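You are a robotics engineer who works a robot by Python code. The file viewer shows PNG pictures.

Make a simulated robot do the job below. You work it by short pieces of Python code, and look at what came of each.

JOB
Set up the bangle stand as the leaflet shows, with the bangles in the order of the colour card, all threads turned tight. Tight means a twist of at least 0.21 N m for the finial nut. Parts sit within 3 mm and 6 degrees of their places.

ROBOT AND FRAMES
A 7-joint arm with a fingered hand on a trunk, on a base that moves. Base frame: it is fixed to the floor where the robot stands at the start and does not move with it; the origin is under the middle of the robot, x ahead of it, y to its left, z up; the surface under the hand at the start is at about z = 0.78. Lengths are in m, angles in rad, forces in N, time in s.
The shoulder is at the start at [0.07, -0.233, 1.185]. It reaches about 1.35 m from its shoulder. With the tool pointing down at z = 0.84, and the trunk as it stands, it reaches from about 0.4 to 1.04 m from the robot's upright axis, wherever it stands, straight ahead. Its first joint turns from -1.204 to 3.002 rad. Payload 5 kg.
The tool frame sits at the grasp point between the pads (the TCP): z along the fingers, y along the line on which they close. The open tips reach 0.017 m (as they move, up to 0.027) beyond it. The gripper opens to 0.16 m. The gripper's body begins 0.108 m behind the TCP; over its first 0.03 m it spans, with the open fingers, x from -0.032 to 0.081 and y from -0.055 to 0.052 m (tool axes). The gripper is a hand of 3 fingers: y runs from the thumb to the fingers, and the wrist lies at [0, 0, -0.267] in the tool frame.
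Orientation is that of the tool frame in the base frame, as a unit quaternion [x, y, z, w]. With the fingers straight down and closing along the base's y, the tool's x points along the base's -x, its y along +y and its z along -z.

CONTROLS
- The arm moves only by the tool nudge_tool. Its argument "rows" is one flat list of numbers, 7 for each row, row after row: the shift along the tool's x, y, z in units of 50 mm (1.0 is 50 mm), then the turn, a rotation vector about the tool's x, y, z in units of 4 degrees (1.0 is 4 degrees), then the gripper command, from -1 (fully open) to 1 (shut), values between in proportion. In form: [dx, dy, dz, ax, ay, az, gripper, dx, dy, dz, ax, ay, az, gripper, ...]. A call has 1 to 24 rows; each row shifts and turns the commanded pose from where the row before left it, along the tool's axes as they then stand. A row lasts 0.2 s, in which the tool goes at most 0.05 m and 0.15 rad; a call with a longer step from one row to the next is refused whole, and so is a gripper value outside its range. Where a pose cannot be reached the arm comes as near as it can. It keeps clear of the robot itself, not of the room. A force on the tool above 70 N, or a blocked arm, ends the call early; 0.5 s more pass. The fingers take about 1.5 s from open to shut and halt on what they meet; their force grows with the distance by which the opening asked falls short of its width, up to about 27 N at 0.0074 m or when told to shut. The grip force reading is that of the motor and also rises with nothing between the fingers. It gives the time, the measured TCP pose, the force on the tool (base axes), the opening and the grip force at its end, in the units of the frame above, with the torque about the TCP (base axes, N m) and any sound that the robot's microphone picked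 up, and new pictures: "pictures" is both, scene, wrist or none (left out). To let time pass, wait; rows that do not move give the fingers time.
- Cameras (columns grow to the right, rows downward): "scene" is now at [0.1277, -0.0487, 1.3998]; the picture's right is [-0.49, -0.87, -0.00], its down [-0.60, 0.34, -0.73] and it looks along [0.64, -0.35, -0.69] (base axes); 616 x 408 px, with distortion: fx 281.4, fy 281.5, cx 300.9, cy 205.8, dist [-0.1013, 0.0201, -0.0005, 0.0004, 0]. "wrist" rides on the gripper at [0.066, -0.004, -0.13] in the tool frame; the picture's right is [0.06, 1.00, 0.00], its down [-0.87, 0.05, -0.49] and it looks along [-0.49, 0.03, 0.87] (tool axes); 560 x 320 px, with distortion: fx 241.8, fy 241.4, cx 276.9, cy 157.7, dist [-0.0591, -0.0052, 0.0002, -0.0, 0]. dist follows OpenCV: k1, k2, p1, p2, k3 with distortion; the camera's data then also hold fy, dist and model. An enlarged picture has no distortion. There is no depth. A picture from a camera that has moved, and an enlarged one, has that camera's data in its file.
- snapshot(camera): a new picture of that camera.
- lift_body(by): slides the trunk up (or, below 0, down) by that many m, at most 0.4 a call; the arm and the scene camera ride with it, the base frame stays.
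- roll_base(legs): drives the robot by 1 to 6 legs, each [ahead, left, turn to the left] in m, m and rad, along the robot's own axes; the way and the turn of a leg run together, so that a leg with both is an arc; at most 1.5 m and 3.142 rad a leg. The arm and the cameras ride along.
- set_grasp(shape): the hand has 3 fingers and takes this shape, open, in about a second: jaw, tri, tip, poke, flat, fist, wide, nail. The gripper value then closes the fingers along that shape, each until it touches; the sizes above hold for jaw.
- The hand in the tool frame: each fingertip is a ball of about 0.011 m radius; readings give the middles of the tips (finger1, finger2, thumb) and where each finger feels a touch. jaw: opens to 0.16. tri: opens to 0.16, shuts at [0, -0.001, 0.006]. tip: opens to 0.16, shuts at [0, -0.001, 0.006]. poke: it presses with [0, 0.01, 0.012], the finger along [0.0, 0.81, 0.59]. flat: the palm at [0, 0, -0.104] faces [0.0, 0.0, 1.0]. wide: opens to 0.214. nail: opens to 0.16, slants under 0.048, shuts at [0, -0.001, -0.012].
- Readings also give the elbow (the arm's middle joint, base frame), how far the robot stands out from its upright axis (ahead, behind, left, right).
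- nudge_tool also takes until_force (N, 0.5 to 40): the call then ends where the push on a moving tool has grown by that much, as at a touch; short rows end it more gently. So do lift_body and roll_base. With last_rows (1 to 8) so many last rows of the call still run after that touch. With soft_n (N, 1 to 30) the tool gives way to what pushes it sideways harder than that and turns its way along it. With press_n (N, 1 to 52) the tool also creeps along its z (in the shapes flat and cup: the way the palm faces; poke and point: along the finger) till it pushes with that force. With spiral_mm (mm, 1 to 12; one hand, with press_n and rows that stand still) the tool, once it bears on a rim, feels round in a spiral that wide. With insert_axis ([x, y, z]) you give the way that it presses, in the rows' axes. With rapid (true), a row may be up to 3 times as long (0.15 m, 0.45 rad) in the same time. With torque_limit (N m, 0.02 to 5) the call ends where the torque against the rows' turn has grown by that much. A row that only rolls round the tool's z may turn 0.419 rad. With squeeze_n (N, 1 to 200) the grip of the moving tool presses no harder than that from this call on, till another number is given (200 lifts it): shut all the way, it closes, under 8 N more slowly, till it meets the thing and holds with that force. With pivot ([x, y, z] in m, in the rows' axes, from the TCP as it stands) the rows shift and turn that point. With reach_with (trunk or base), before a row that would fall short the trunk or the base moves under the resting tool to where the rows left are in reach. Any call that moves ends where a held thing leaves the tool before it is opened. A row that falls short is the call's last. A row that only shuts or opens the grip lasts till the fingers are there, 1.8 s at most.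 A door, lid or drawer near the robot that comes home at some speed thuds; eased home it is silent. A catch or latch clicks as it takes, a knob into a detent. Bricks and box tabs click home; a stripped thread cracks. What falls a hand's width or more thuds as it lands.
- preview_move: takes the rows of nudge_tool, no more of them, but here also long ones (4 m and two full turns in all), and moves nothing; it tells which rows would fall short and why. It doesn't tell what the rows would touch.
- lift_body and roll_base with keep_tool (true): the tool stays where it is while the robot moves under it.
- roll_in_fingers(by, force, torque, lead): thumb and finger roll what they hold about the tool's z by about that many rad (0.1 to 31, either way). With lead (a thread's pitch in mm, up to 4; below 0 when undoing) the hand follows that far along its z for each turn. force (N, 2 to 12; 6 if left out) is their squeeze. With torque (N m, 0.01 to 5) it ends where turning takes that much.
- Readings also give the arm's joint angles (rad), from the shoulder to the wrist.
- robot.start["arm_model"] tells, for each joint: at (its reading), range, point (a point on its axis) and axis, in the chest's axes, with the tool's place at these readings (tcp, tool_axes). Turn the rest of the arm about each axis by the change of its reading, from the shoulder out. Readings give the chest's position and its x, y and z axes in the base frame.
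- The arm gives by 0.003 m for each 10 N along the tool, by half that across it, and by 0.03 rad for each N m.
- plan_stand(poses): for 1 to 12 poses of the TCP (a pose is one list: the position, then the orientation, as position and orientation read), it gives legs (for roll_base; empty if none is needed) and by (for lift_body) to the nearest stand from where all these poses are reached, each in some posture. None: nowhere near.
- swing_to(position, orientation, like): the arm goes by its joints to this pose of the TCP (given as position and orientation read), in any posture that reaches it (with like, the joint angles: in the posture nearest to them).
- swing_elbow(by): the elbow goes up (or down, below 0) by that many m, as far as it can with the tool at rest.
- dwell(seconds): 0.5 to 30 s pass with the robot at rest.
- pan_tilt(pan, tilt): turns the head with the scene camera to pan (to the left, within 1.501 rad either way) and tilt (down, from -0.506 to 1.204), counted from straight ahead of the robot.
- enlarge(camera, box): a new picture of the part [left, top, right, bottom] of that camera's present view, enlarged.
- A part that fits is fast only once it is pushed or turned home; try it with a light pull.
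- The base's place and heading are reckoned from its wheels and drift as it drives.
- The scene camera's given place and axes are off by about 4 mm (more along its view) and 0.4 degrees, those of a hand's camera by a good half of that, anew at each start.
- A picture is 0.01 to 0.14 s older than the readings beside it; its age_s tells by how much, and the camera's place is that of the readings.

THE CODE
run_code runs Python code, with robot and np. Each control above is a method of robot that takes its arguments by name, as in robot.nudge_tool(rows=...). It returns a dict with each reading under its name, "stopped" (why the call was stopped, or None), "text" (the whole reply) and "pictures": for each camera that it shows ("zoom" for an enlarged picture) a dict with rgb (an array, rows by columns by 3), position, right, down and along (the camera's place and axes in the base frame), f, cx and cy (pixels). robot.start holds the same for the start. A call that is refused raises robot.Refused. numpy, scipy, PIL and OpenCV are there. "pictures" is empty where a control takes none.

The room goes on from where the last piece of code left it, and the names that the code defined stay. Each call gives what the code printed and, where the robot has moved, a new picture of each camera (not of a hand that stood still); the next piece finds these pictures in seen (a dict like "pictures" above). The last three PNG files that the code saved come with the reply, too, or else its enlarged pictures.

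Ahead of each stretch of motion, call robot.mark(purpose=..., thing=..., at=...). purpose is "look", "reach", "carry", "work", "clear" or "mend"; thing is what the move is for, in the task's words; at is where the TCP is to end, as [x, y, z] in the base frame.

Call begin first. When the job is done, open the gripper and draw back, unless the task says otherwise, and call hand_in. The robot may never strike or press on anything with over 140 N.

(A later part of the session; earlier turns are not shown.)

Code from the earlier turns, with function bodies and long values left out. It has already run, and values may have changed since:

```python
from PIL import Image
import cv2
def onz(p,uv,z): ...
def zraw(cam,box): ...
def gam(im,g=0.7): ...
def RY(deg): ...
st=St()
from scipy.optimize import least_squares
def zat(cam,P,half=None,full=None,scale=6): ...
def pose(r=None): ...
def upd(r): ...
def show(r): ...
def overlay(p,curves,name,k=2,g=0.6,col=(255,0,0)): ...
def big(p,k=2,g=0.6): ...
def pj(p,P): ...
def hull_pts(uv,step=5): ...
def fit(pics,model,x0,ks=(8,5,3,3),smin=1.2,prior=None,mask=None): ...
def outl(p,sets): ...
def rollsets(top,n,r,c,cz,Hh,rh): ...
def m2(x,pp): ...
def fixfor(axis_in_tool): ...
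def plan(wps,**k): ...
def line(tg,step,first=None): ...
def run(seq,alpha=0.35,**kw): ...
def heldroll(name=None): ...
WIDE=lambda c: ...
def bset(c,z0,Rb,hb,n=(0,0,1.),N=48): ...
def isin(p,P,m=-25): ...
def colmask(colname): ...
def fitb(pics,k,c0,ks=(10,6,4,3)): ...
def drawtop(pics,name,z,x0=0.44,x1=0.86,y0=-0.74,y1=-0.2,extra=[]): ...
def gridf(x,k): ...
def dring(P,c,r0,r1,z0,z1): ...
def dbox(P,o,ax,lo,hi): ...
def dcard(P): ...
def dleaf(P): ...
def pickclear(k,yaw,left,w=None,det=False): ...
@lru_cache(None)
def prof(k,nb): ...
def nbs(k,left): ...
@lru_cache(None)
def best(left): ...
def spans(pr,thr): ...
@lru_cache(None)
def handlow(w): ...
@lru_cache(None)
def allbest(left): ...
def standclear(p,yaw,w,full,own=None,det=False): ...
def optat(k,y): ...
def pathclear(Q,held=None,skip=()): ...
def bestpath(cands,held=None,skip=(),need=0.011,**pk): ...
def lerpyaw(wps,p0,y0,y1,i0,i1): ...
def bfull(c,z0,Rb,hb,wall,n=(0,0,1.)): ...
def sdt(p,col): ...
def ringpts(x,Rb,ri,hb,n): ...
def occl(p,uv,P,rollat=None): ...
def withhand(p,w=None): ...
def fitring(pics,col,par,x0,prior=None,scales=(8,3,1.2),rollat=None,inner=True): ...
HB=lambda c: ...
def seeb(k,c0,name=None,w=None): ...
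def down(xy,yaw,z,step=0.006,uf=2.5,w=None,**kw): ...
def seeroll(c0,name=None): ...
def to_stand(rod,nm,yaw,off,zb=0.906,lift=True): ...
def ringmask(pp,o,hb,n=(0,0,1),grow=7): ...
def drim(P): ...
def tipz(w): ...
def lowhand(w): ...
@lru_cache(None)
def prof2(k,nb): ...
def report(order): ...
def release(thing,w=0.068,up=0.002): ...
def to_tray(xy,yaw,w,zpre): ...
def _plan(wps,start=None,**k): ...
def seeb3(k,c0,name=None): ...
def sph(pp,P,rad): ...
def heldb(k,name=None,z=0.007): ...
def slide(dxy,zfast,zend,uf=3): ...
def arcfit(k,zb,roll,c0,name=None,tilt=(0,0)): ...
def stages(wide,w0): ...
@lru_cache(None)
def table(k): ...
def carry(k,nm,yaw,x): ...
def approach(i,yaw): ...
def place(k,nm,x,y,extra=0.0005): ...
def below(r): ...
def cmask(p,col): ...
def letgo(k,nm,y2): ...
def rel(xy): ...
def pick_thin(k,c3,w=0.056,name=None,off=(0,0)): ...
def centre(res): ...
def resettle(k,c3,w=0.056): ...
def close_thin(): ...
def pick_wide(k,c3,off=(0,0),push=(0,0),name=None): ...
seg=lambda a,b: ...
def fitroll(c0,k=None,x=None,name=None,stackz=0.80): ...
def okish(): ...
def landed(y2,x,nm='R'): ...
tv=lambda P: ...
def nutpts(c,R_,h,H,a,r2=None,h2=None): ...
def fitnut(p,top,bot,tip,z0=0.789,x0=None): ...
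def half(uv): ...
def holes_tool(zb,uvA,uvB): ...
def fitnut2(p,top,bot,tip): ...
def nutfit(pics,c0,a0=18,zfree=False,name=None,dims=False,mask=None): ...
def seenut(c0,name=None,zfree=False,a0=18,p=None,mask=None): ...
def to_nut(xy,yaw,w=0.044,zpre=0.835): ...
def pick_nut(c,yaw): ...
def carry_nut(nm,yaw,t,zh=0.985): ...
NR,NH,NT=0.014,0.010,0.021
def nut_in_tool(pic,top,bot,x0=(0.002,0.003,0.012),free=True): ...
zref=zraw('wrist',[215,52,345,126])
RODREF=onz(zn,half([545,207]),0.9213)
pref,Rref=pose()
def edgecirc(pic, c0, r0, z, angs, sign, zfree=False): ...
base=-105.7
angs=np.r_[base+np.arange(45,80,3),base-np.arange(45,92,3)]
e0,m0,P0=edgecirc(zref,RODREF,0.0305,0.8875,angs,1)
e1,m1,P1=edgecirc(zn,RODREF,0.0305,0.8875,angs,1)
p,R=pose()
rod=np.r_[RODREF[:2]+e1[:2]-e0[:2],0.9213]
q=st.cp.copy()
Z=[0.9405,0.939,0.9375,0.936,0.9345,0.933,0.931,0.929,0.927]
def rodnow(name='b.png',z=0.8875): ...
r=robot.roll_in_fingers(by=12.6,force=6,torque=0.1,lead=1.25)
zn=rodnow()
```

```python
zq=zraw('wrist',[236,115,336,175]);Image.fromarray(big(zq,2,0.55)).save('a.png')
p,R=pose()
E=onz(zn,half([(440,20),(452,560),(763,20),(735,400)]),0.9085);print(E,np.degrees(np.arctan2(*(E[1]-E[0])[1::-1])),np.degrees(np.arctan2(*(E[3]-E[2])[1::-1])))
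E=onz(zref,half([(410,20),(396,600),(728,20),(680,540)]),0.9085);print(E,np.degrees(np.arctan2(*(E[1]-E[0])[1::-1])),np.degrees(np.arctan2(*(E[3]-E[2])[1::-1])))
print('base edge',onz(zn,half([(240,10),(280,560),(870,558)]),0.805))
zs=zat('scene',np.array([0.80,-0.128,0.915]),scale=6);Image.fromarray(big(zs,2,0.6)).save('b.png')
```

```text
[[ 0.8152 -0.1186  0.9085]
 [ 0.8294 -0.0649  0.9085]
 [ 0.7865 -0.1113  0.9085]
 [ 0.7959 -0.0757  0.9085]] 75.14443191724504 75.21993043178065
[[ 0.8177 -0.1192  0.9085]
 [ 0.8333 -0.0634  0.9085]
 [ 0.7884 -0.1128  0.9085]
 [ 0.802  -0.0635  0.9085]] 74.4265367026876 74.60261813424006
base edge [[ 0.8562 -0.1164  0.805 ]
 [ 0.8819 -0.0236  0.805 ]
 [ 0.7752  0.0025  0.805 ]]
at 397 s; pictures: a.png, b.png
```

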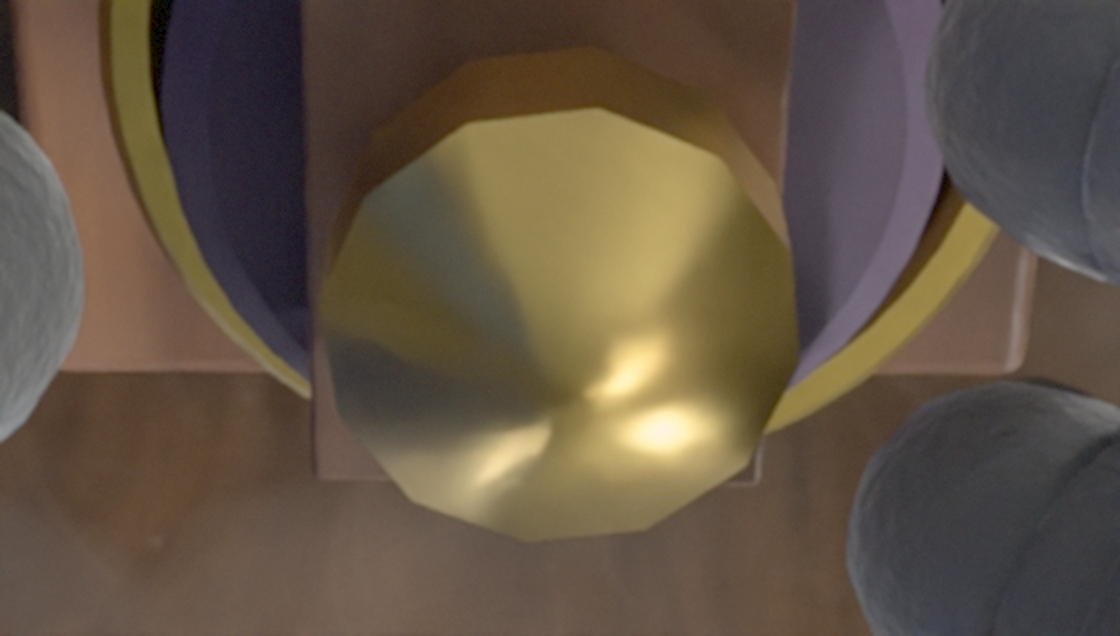

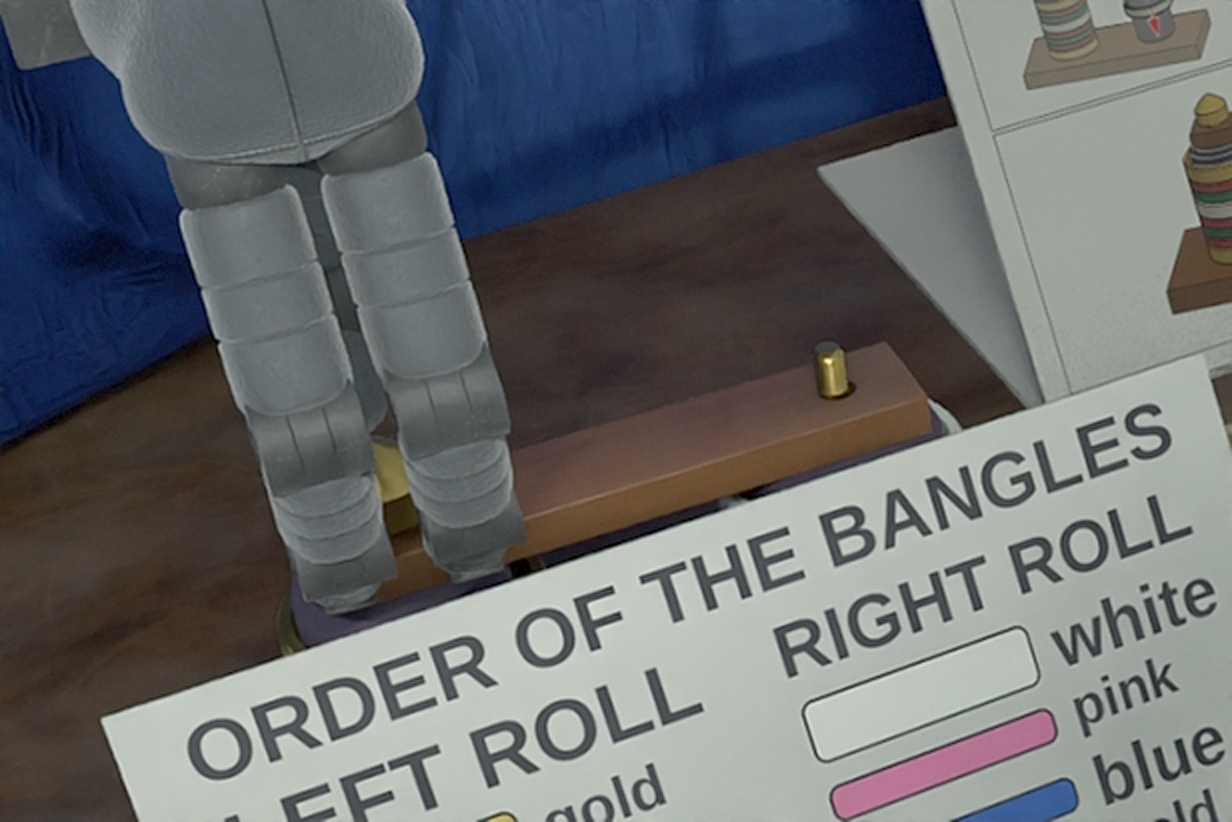

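```python
xn=nut_in_tool(zq,[(468,122),(599,108),(719,157),(789,247),(800,361),(748,467),(648,530),(525,542),(411,500),(323,295),(370,190)],[(466,62),(592,46),(706,96),(368,135)])
p,R=pose();c=p+R@xn[:3];print('nut 12-gon bottom',c)
for z in (0.9065,0.9085,0.9105):
    E=onz(zq,half([(316,478),(760,486)]),z);m=E.mean(0);print(z,np.linalg.norm(E[0]-E[1]),'end to nut along bar',(m-c)@np.r_[np.cos(1.31),np.sin(1.31),0],'across',(m-c)@np.r_[-np.sin(1.31),np.cos(1.31),0])
print(st.cp)
```

```text
nut [-0.0004  0.0059  0.0111] ang 4.3 tilt [-0.1952 -2.2807] rms 1.35
nut 12-gon bottom [ 0.8121 -0.0705  0.9133]
0.9065 0.029870085705398022 end to nut along bar 0.01913185215036321 across -0.0005542807904157614
0.9085 0.02946941386495003 end to nut along bar 0.01800036220334822 across -0.0006030235370270027
0.9105 0.02906874202450203 end to nut along bar 0.016868872256333215 across -0.0006517662836382476
[ 0.82   -0.0709  0.9283]
at 397 s; pictures: none, as the robot has not moved
```

```python
z1=zat('scene',np.array([0.545,-0.585,0.79]),scale=6);Image.fromarray(big(z1,2,0.7)).save('a.png')
z2=zraw('scene',[262,150,312,183]);Image.fromarray(big(z2,2,0.7)).save('b.png')
z3=zraw('scene',[312,105,352,132]);Image.fromarray(big(z3,2,0.7)).save('c.png')
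```

```text
at 397 s; pictures: a.png, b.png, c.png
```

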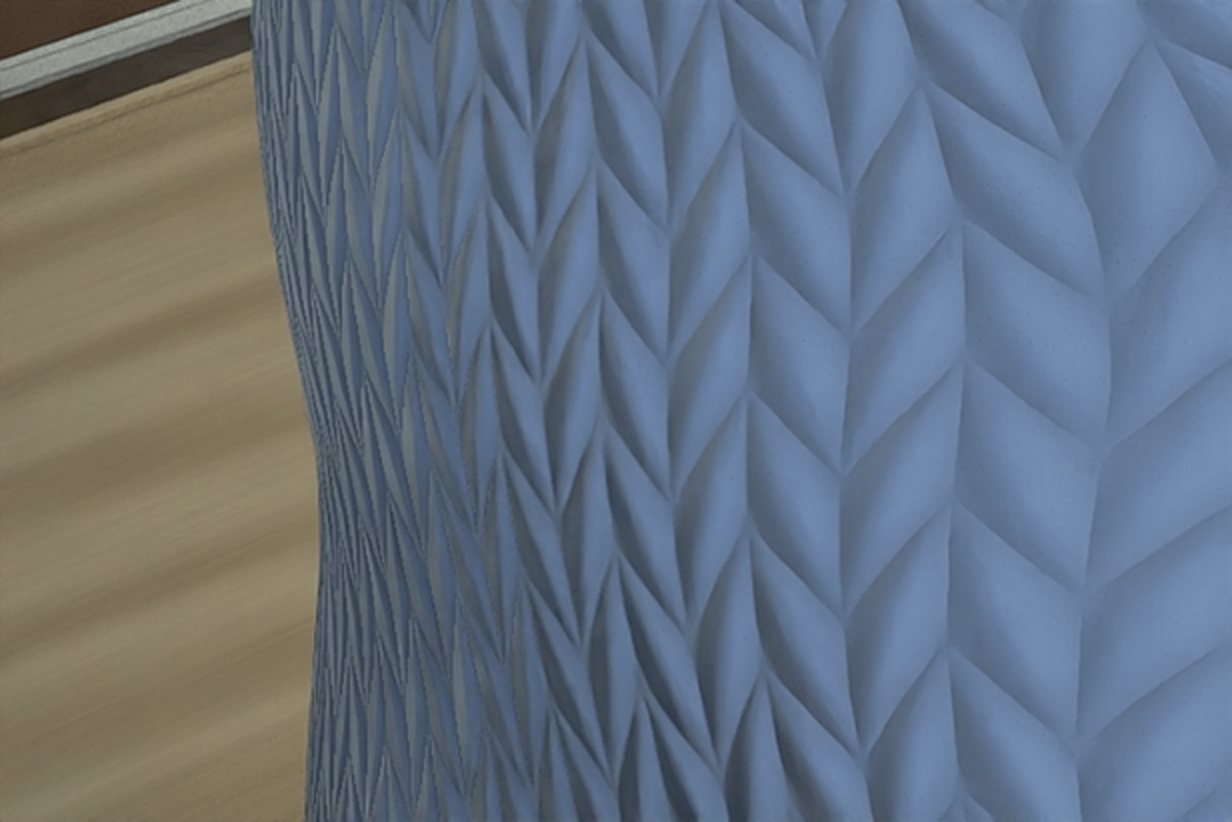

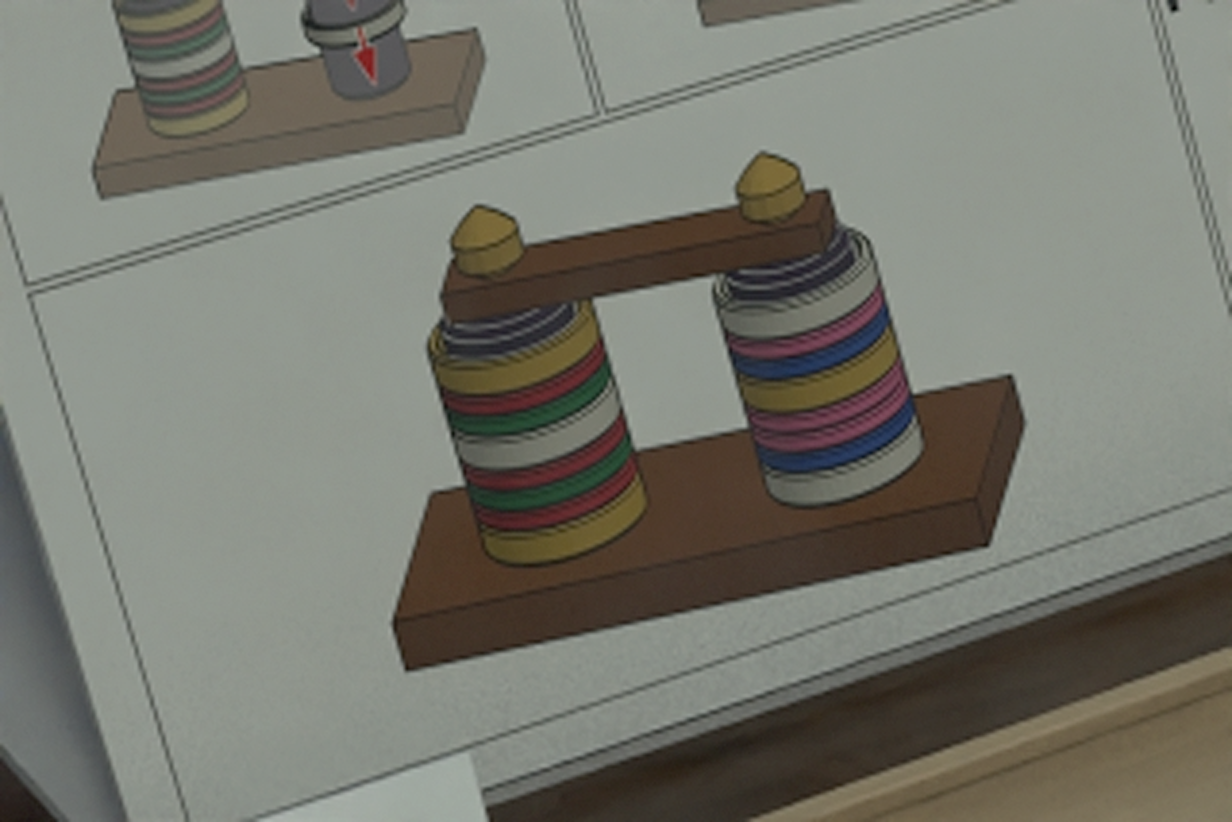

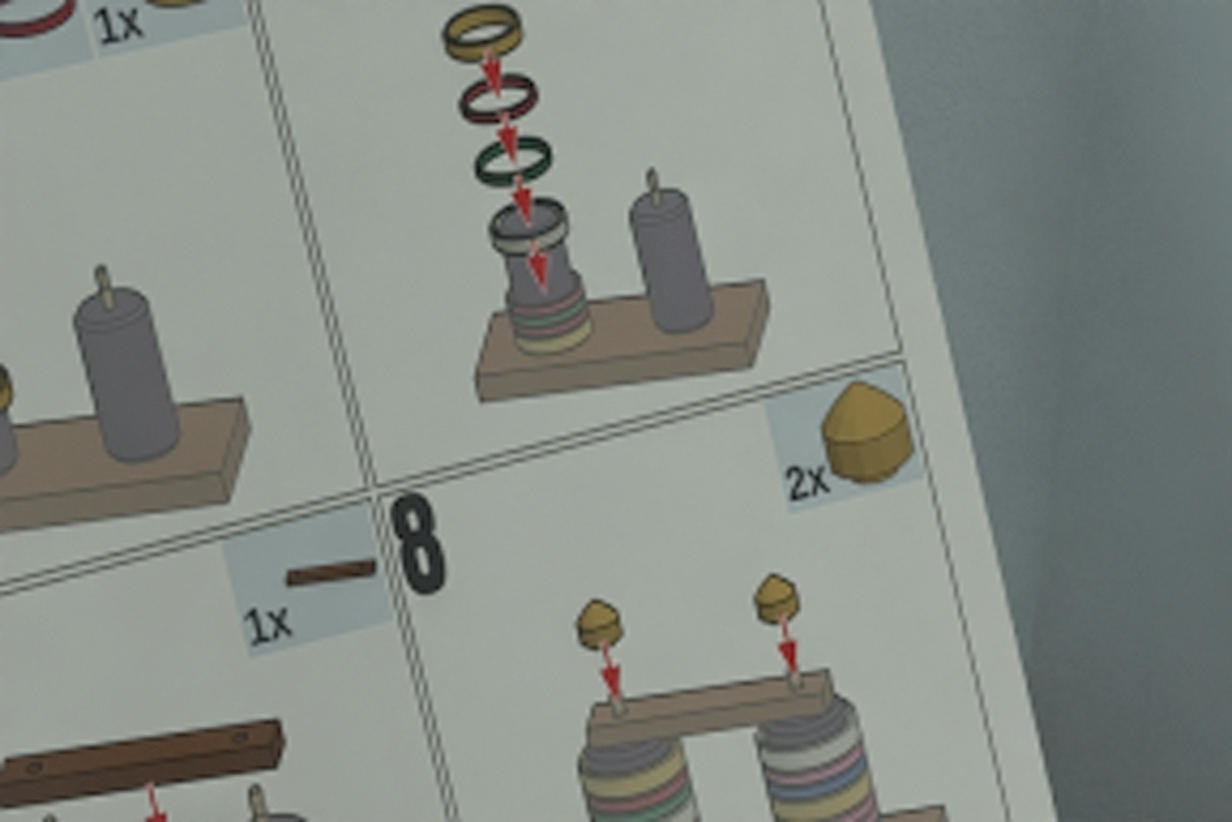

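```python
import os,glob
fs=sorted(glob.glob('/workdir/runs/start0/*'),key=os.path.getmtime);print(len(fs),fs[-25:])
```

```text
9 ['/workdir/runs/start0/now.json', '/workdir/runs/start0/printed.txt', '/workdir/runs/start0/z1.png', '/workdir/runs/start0/z2.png', '/workdir/runs/start0/z3.png', '/workdir/runs/start0/a.png', '/workdir/runs/start0/b.png', '/workdir/runs/start0/pics', '/workdir/runs/start0/c.png']
at 397 s; pictures: none, as the robot has not moved
```

```python
fs=sorted(glob.glob('/workdir/runs/start0/pics/*'),key=os.path.getmtime);print(len(fs),[os.path.basename(f) for f in fs[-25:]])
im=Image.open([f for f in fs if f.endswith('zoom.png')][-1]);print(im.info)
```

```text
1474 ['541_wrist.png', '332_wrist.png', '125_zoom.json', '876_wrist.png', '463_zoom.png', '185_wrist.png', '502_scene.png', '833_zoom.png', '298_scene.json', '782_wrist.json', '294_zoom.png', '149_zoom.png', '131_zoom.json', '159_wrist.json', '067_wrist.json', '640_zoom.png', '031_zoom.png', '627_wrist.png', '545_zoom.json', '542_zoom.png', '636_scene.png', '263_wrist.json', '564_zoom.json', '479_wrist.json', '123_zoom.png']
{}
at 397 s; pictures: none, as the robot has not moved
```

```python
import json
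fs=sorted(glob.glob('/workdir/runs/start0/pics/*zoom.png'))
for f in fs[-12:]:
    j=json.load(open(f[:-3]+'json'));print(os.path.basename(f),{a:j[a] for a in j if a in('position','f','fx')},Image.open(f).size)
print(j)
```

```text
853_zoom.png {'position': [0.5411, -0.6501, 0.9349], 'f': 1193.4} (560, 318)
858_zoom.png {'position': [0.5413, -0.6502, 0.9348], 'f': 1193.4} (560, 318)
863_zoom.png {'position': [0.8017, -0.1374, 1.1156], 'f': 846.0} (560, 318)
865_zoom.png {'position': [0.8017, -0.1374, 1.1156], 'f': 1012.6} (560, 318)
868_zoom.png {'position': [0.8039, -0.1344, 1.0723], 'f': 754.2} (560, 318)
872_zoom.png {'position': [0.8064, -0.1356, 1.0588], 'f': 754.2} (560, 318)
877_zoom.png {'position': [0.7993, -0.1346, 1.0556], 'f': 754.2} (560, 318)
879_zoom.png {'position': [0.7993, -0.1346, 1.0556], 'f': 1272.8} (560, 318)
881_zoom.png {'position': [0.1554, 0.2016, 1.4037], 'f': 1644.4} (616, 411)
883_zoom.png {'position': [0.1554, 0.2016, 1.4037], 'f': 1637.1} (616, 411)
884_zoom.png {'position': [0.1554, 0.2016, 1.4037], 'f': 3452.4} (616, 411)
885_zoom.png {'position': [0.1554, 0.2016, 1.4037], 'f': 3833.6} (616, 411)
{'position': [0.1554, 0.2016, 1.4037], 'right': [-0.6919, -0.722, 0.0004], 'down': [-0.4575, 0.4381, -0.7738], 'along': [0.5585, -0.5356, -0.6334], 'f': 3833.6, 'cx': -122.0, 'cy': 1407.7, 'age_s': 0.025}
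at 397 s; pictures: none, as the robot has not moved
```

```python
def loadpic(n):
    f='/workdir/runs/start0/pics/%s_zoom.png'%n;j=json.load(open(f[:-3]+'json'));d={a:(np.array(b) if isinstance(b,list) else b) for a,b in j.items()};d['rgb']=np.array(Image.open(f).convert('RGB'));return d
from scipy.ndimage import map_coordinates
def lineedge(pic,a,b,k=3,n=30,outer=0):
    g=cv2.GaussianBlur(gam(pic['rgb'],0.55).astype(np.float32),(0,0),0.7);a=half(a);b=half(b);d=(b-a)/np.linalg.norm(b-a);nr=np.array([d[1],-d[0]])
    s=np.linspace(-k,k,61);P=[]
    for t in np.linspace(0,1,n):
        uv=a+(b-a)*t+s[:,None]*nr;v=np.stack([map_coordinates(g[...,c],[uv[:,1],uv[:,0]],order=3) for c in range(3)],1)
        m=np.linalg.norm(np.gradient(v,axis=0),axis=1);w=np.maximum(m-0.5*m.max(),0);P.append((uv*w[:,None]).sum(0)/w.sum())
    return np.array(P)
def barz(pic,l,r_,z=0.9085):
    A=onz(pic,lineedge(pic,*l),z);B=onz(pic,lineedge(pic,*r_),z);d=np.linalg.svd(np.vstack([A-A.mean(0),B-B.mean(0)])[:,:2])[2][0];n=np.array([-d[1],d[0]])
    w=abs((A.mean(0)-B.mean(0))[:2]@n);cz=pic['position'][2];zz=cz-(cz-z)*0.03/w;print('w %.5f  z %.4f'%(w,zz));return zz
p872,p877,p863,p879=[loadpic(n) for n in (872,877,863,879)]
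z_a=barz(p872,[(447,110),(439,340)],[(759,105),(738,240)]);z_b=barz(p877,[(442,130),(447,400)],[(754,130),(737,380)])
def nutz(pic,segs,c0,a0):
    # segs: list of (level, pixel a, pixel b); each is one edge of the 12-gon
    E=[(lv,lineedge(pic,np.array(a)*0.8+np.array(b)*0.2,np.array(a)*0.2+np.array(b)*0.8,n=8)) for lv,a,b in segs]
    def f(x):
        o=[]
        for lv,P in E:
            Q=onz(pic,P,x[2]+lv*NH)[:,:2]-x[:2];m=Q.mean(0);an=np.arctan2(m[1],m[0]);an=np.round((an-x[3]*50)/(np.pi/6))*np.pi/6+x[3]*50
            o+=list(Q@[np.cos(an),np.sin(an)]-NR*np.cos(np.pi/12))
        return np.array(o)*1e4
    s=min((least_squares(f,[*c0,a/50],x_scale=0.001,loss='soft_l1') for a in np.arange(0,0.52,0.13)),key=lambda s:s.cost);print(s.x[:3],np.abs(s.fun).mean());return s.x
xa_=nutz(p863,[(0,(478,253),(557,220)),(0,(557,220),(631,227)),(1,(474,292),(552,259)),(1,(552,259),(631,265)),(1,(737,378),(728,448)),(1,(601,548),(522,540)),(1,(522,540),(459,496))],[0.812,-0.073,0.971],0)
xb_=nutz(p879,[(0,(368,135),(466,62)),(0,(466,62),(592,46)),(0,(592,46),(706,96)),(1,(370,190),(468,122)),(1,(468,122),(599,108)),(1,(599,108),(719,157)),(1,(789,247),(800,361)),(1,(800,361),(748,467)),(1,(748,467),(648,530)),(1,(648,530),(525,542)),(1,(525,542),(411,500))],[0.812,-0.0705,0.913],0)
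print('gap before',p872['position'][2]-(p863['position'][2]-xa_[2])-z_a,'after',xb_[2]-z_b)
```

```text
w 0.02959  z 0.9064
w 0.02963  z 0.9067
[ 0.8122 -0.074   0.9731] 0.4967288604597374
[ 0.8119 -0.0711  0.9141] 0.4007115702878627
gap before 0.009879528878367627 after 0.007457622712940926
at 397 s; pictures: none, as the robot has not moved
```

```python
r=robot.roll_in_fingers(by=12.6,force=6,torque=0.1,lead=1.25);print(r['text'][-300:]);upd(r);show(r)
st.W=robot.snapshot(camera='wrist')['pictures']['wrist']
zn=zraw('wrist',[195,80,365,180]);Image.fromarray(big(zn,2,0.55)).save('a.png')
zq=zraw('wrist',[236,115,336,175]);Image.fromarray(big(zq,2,0.55)).save('b.png')
zs=zat('scene',np.array([0.80,-0.128,0.915]),scale=6);Image.fromarray(big(zs,2,0.6)).save('c.png')
```

```text
.182]
stands out: [0.78, 0.28, 0.28, 0.676]
chest position: [0.0424, 0.2519, 1.1824]
chest axes: [[0.9832, 0.1823, -0.0038], [-0.1823, 0.9832, 0.0047], [0.0046, -0.004, 1.0]]
head pan, tilt: [-0.948, 0.681]
fingers rolled: 6.353
strokes: 6
stopped: the twist at the wrist rose to the torque asked for
t 453.6 p [ 0.8142 -0.0692  0.9238] yaw 63.3 z [ 0.0102 -0.0017] F [0.8, -0.1, 0.0] T [0.01, -0.01, 0.01] open 0.0478 gf 0.1 stop the twist at the wrist rose to the torque asked for {'mean force': [-0.37, -0.29, -0.32]}
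at 454 s; pictures: scene, wrist, a.png, b.png, c.png
```

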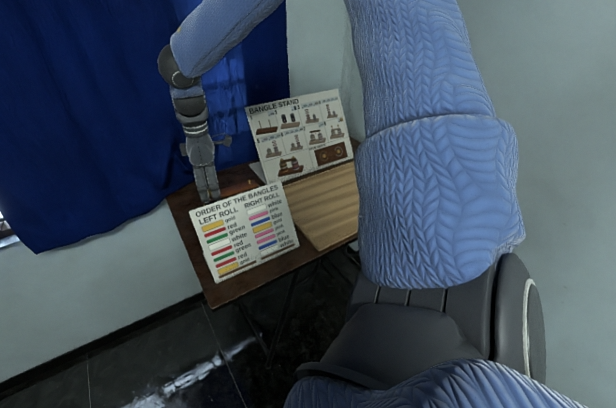

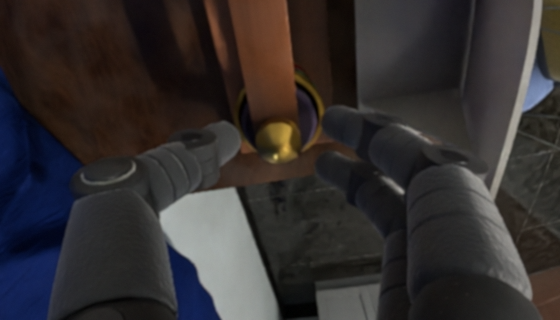

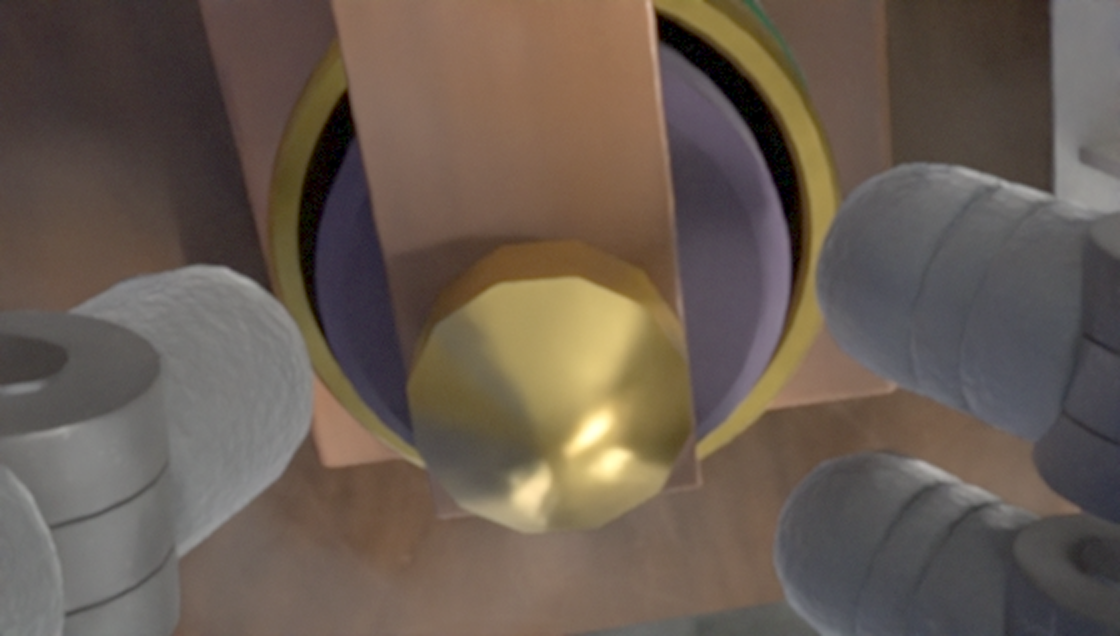

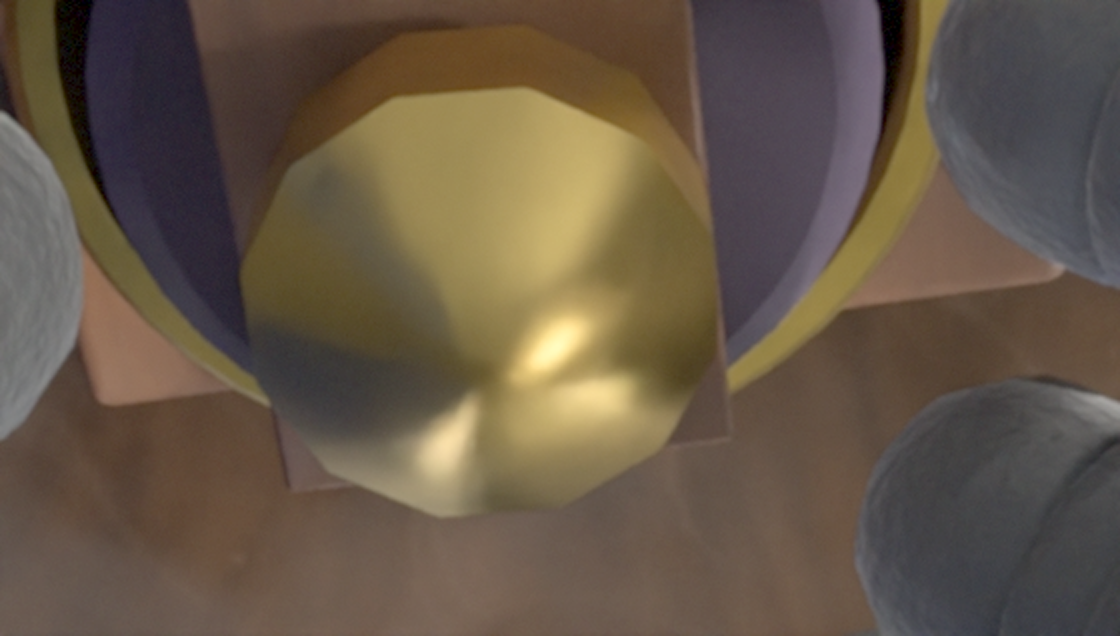

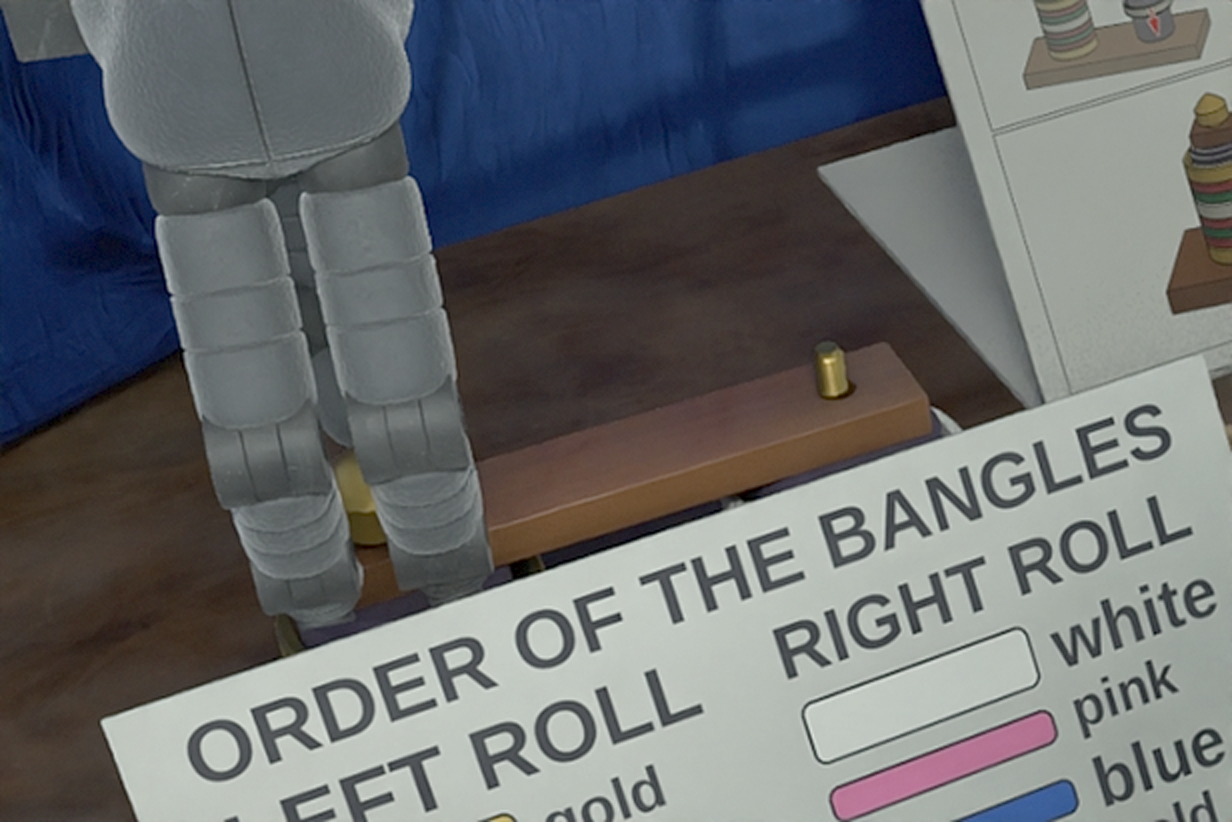

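```python
z_c=barz(zn,[(350,100),(390,290)],[(660,60),(682,290)])
xc_=nutz(zq,[(0,(304,104),(402,34)),(0,(402,34),(526,26)),(0,(526,26),(635,74)),(1,(294,163),(396,96)),(1,(396,96),(524,87)),(1,(524,87),(639,136)),(1,(241,272),(294,163)),(1,(716,345),(668,446)),(1,(668,446),(563,509)),(1,(563,509),(443,519)),(1,(443,519),(329,476))],[0.812,-0.0705,0.913],0)
p,R=pose();print('gap',xc_[2]-z_c,'nut in tool',R.T@(xc_[:3]-p))
print('at pick, in tool z',p863['position'][2]-xa_[2]-0.13)
E=onz(zn,half([(350,100),(390,290)]),0.9085);print('bar yaw',np.degrees(np.arctan2(*(E[1]-E[0])[1::-1])))
print(r['text'])
```

```text
w 0.02975  z 0.9073
[ 0.8127 -0.0696  0.9127] 0.359559006554063
gap 0.005452810519565254 nut in tool [0.0011 0.0012 0.0111]
at pick, in tool z 0.012484653189221984
bar yaw 75.34689175956207
time: 453.6
position: [0.8149, -0.0691, 0.9251]
orientation: [-0.526, 0.85, -0.004, 0.004]
ft_force: [0.8, -0.1, 0.0]
mean force: [-0.37, -0.29, -0.32]
ft_torque: [0.01, -0.01, 0.01]
opening: 0.0478
grasp_force: 0.1
shape: tip
fingertips: [[0.015, 0.0336, 0.006], [-0.0148, 0.0344, 0.0065], [-0.0002, -0.0348, 0.0051]]
joint angles: [-0.59, 2.482, 0.211, 1.934, -0.763, 0.461, 0.031]
elbow: [0.4833, -0.242, 1.5337]
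trunk travel left (down, up): [-0.573, 0.367]
robot x, y, heading: [0.0382, 0.2607, 0.182]
stands out: [0.78, 0.28, 0.28, 0.676]
chest position: [0.0424, 0.2519, 1.1824]
chest axes: [[0.9832, 0.1823, -0.0038], [-0.1823, 0.9832, 0.0047], [0.0046, -0.004, 1.0]]
head pan, tilt: [-0.948, 0.681]
fingers rolled: 6.353
strokes: 6
stopped: the twist at the wrist rose to the torque asked for
at 454 s; pictures: none, as the robot has not moved
```

```python
p,R=pose();st.cp=p.copy();st.cR=R.copy();st.yawhint=63.3
r=run([(p+[0,0,0.0024],RY(63.3),0.032)],alpha=0,squeeze_n=20)
r=robot.nudge_tool(rows=[0,0,0,0,0,0,1]*2,squeeze_n=20);upd(r);show(r);st.w=0;print(r['fingertips'])
T0=np.array(r['ft_torque']);zq0=zraw('wrist',[195,80,365,180]);Image.fromarray(big(zq0,2,0.55)).save('a.png')
tz=[t_[2] if t_ else None for t_ in r['touch']];print(tz)
```

```text
t 455.9 p [ 0.8133 -0.0698  0.9257] yaw 63.3 z [ 0.0021 -0.0055] F [0.8, 0.5, -0.2] T [-0.01, -0.06, -0.02] open 0.0173 gf 13.7 stop None {'mean force': [-0.16, 0.21, 0.15], 'touch': [[0.01, 0.009, 0.005], [-0.0092, 0.0087, 0.0054], [-0.0002, -0.014, 0.0044]]}
[[0.0159, 0.0148, 0.0066], [-0.0148, 0.0137, 0.0062], [-0.0002, -0.0238, 0.0041]]
[0.005, 0.0054, 0.0044]
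at 456 s; pictures: scene, wrist, a.png
```

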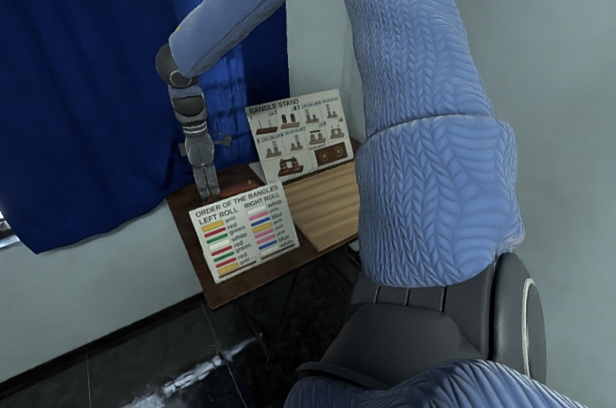

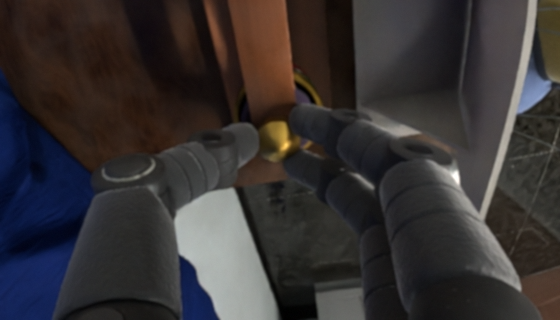

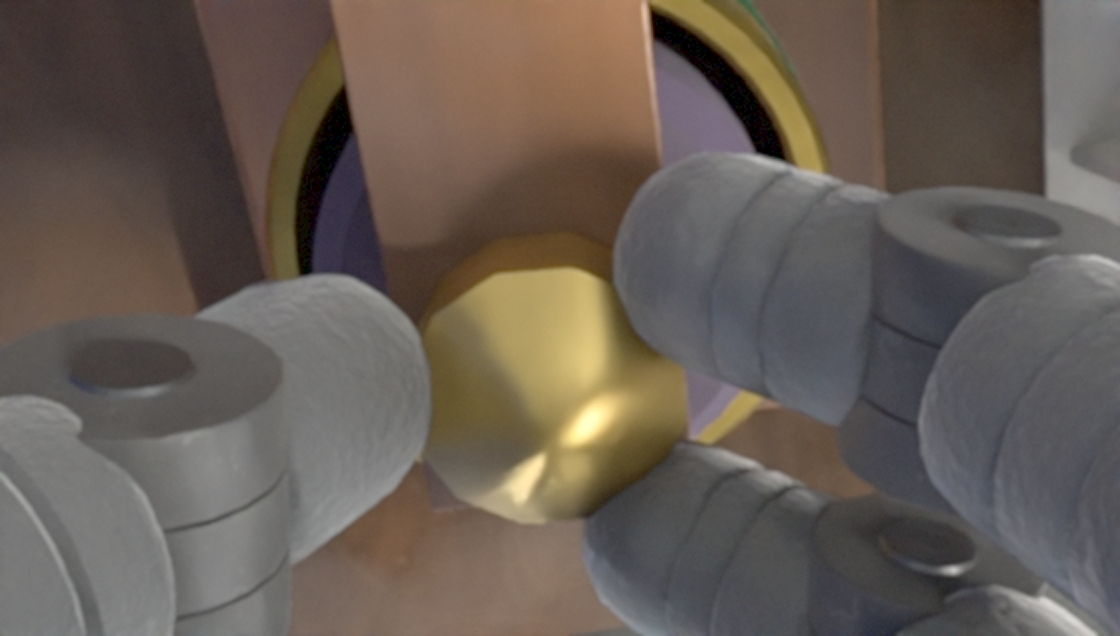

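```python
def twist(deg,step=1.5,lim=0.28,sq=20):
    n=int(round(deg/step));r=robot.nudge_tool(rows=[0,0,0,0,0,step/4,1]*n,torque_limit=lim,squeeze_n=sq);upd(r);show(r);print(r['fingertips'])
    z=zraw('wrist',[195,80,365,180]);Image.fromarray(big(z,2,0.55)).save('a.png');return r,z
r,zq1=twist(12)
```

```text
t 458.0 p [ 0.8141 -0.0694  0.9262] yaw 51.4 z [0.0025 0.0009] F [3.8, 0.4, -0.1] T [-0.01, -0.03, 0.04] open 0.0161 gf 20.5 stop None {'touch': [[0.0099, 0.0081, 0.0049], [-0.0097, 0.009, 0.0049], [0.0006, -0.0148, 0.005]]}
[[0.0152, 0.0145, 0.0058], [-0.0148, 0.0137, 0.0062], [0.0002, -0.0244, 0.0055]]
at 458 s; pictures: scene, wrist, a.png
```

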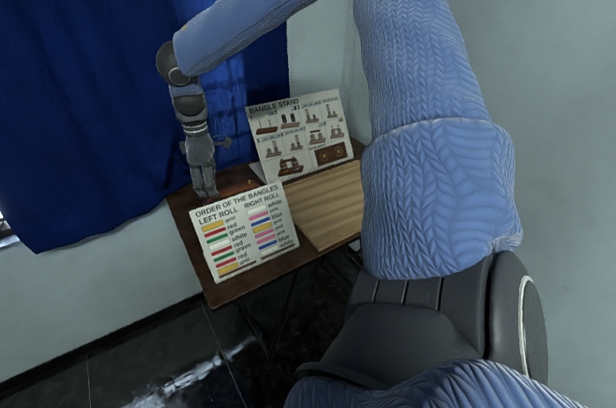

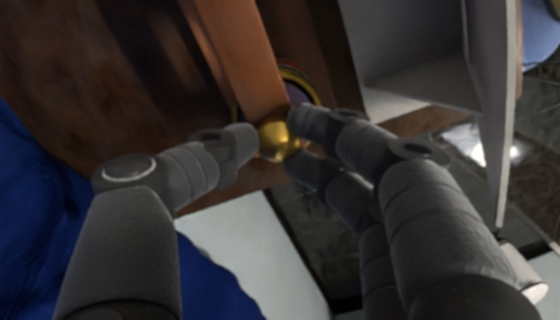

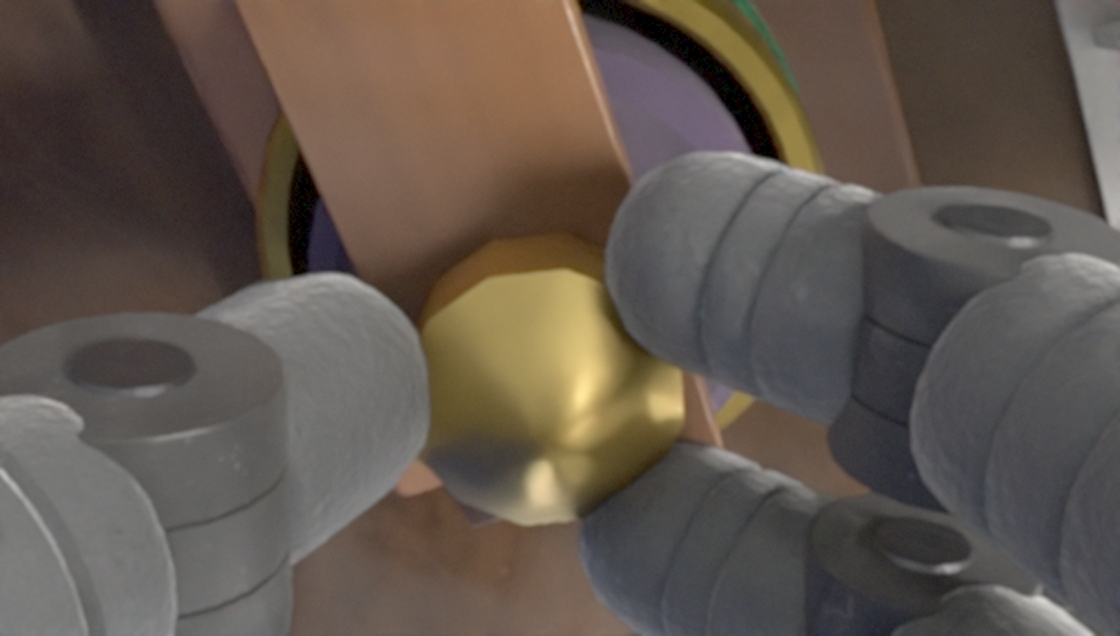

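```python
def baryaw(nm='L',guess=75.0):
    p,R=pose();W=robot.snapshot(camera='wrist')['pictures']['wrist'];st.W=W
    z=zraw('wrist',[130,0,430,171]);c=p+R@[0.001,0.001,0];s=-1 if nm=='L' else 1
    d=np.array([np.cos(np.radians(guess)),np.sin(np.radians(guess)),0])*s;n=np.array([-d[1],d[0],0]);out=[]
    for sg in (-1,1):
        P=np.array([np.r_[c[:2],0.9075]+d*t+n*sg*0.015 for t in np.linspace(0.035,0.12,18)]);uv=pj(z,P);ok=(uv[:,0]>10)&(uv[:,0]<550)&(uv[:,1]>5)&(uv[:,1]<310)
        if ok.sum()<4: continue
        uv=uv[ok];E=onz(z,lineedge(z,(uv[0]+0.5)*2-0.5,(uv[-1]+0.5)*2-0.5,k=7),0.9075)[:,:2]
        t=(E-E[0])@d[:2];e=(E-E[0])@n[:2];sl=np.median([(e[j]-e[i])/(t[j]-t[i]) for i in range(30) for j in range(i+8,30)]);out.append(guess+np.degrees(np.arctan(sl)))
    print('bar yaw',np.round(out,1));return out
baryaw()
def twist(deg,step=3,lim=0.28,sq=20,soft=2):
    n=int(round(deg/step));kw=dict(soft_n=soft) if soft else {}
    r=robot.nudge_tool(rows=[0,0,0,0,0,step/4,1]*n,torque_limit=lim,squeeze_n=sq,**kw);upd(r);show(r);print(r['fingertips'])
    z=zraw('wrist',[195,80,365,180]);Image.fromarray(big(z,2,0.55)).save('a.png');return r,z
r,zq1=twist(18);baryaw()
```

```text
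bar yaw [74.9 75.1]
t 459.7 p [ 0.8136 -0.0701  0.9274] yaw 33.1 z [-0.     -0.0037] F [-1.3, 0.9, 0.1] T [0.02, -0.01, 0.0] open 0.0149 gf 13.7 stop None {'touch': [[0.0103, 0.0087, 0.0061], [-0.0104, 0.0086, 0.0054], [-0.0003, -0.0135, 0.0064]]}
[[0.0151, 0.0147, 0.0067], [-0.0156, 0.0141, 0.0071], [0.0002, -0.0227, 0.0045]]
bar yaw [74.1 75. ]
at 460 s; pictures: scene, wrist, a.png
```

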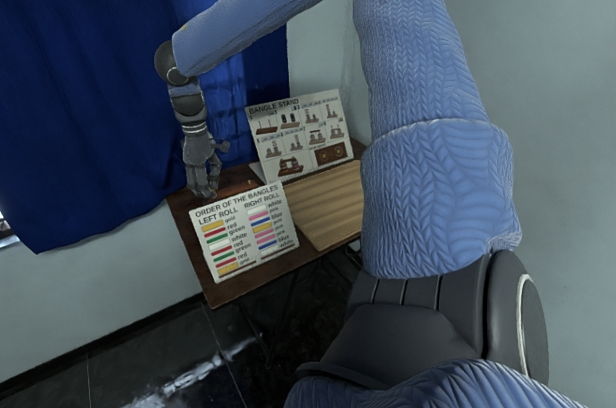

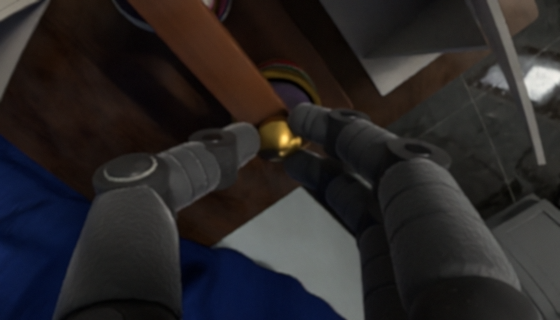

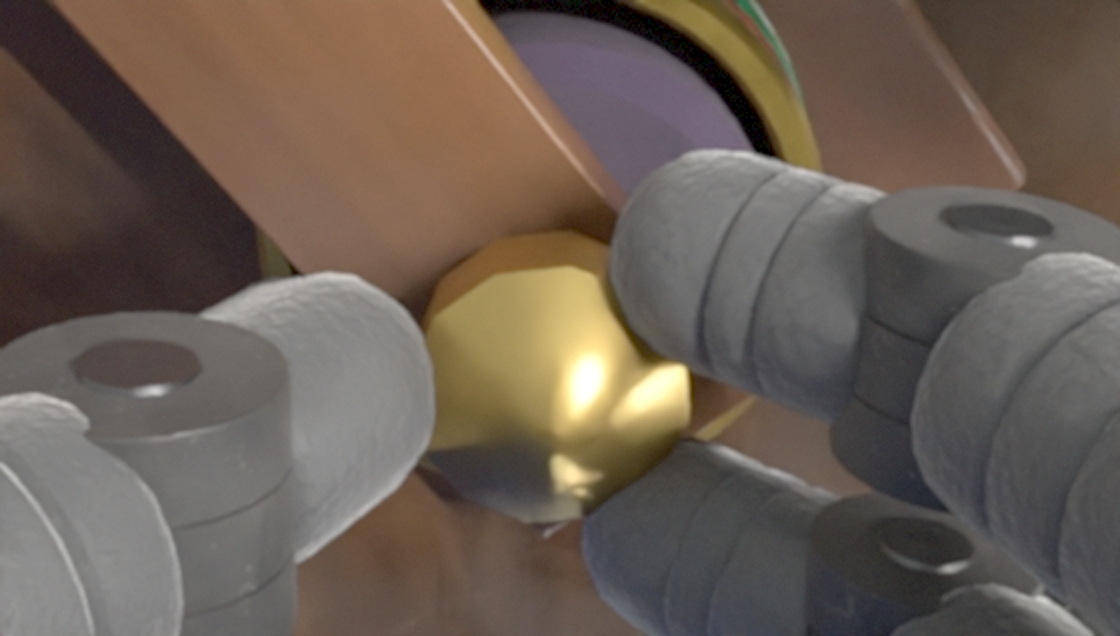

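```python
def twist(deg,step=3,lim=0.28,sq=20,soft=2,dz0=0):
    n=int(round(deg/step));kw=dict(soft_n=soft) if soft else {};rows=[]
    for i in range(n): rows+=[0,0,(0.00125*step/360+(dz0/2 if i<2 else 0))/0.05,0,0,step/4,1]
    r=robot.nudge_tool(rows=rows,torque_limit=lim,squeeze_n=sq,**kw);upd(r);show(r);print(r['fingertips'])
    z=zraw('wrist',[195,80,365,180]);Image.fromarray(big(z,2,0.55)).save('a.png');return r,z
for yy in (0,-30,-60,-90,-110): print(yy,{a:round(b*1000) for a,b in standclear(np.r_[pose()[0][:2],0.926],yy,0.04,['L','R'],'L',True).items()})
r,zq1=twist(66,step=6,lim=0.16,dz0=0.001)
zs=zat('scene',np.array([0.80,-0.128,0.915]),scale=6);Image.fromarray(big(zs,2,0.6)).save('c.png')
```

```text
0 {'card': 57, 'leaf': 213, 'R': 49}
-30 {'card': 70, 'leaf': 231, 'R': 50}
-60 {'card': 50, 'leaf': 244, 'R': 59}
-90 {'card': 39, 'leaf': 225, 'R': 73}
-110 {'card': 39, 'leaf': 211, 'R': 64}
t 462.4 p [ 0.8152 -0.0697  0.9258] yaw -32.7 z [0.0012 0.0004] F [2.4, -1.3, -0.6] T [-0.02, -0.02, 0.03] open 0.0155 gf 20.3 stop None {'touch': [[0.0098, 0.0097, 0.0048], [-0.0096, 0.0085, 0.0049], [-0.0001, -0.014, 0.0046]]}
[[0.0152, 0.0156, 0.0063], [-0.0156, 0.0141, 0.0071], [0.0002, -0.0227, 0.0036]]
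at 462 s; pictures: scene, wrist, a.png, c.png
```

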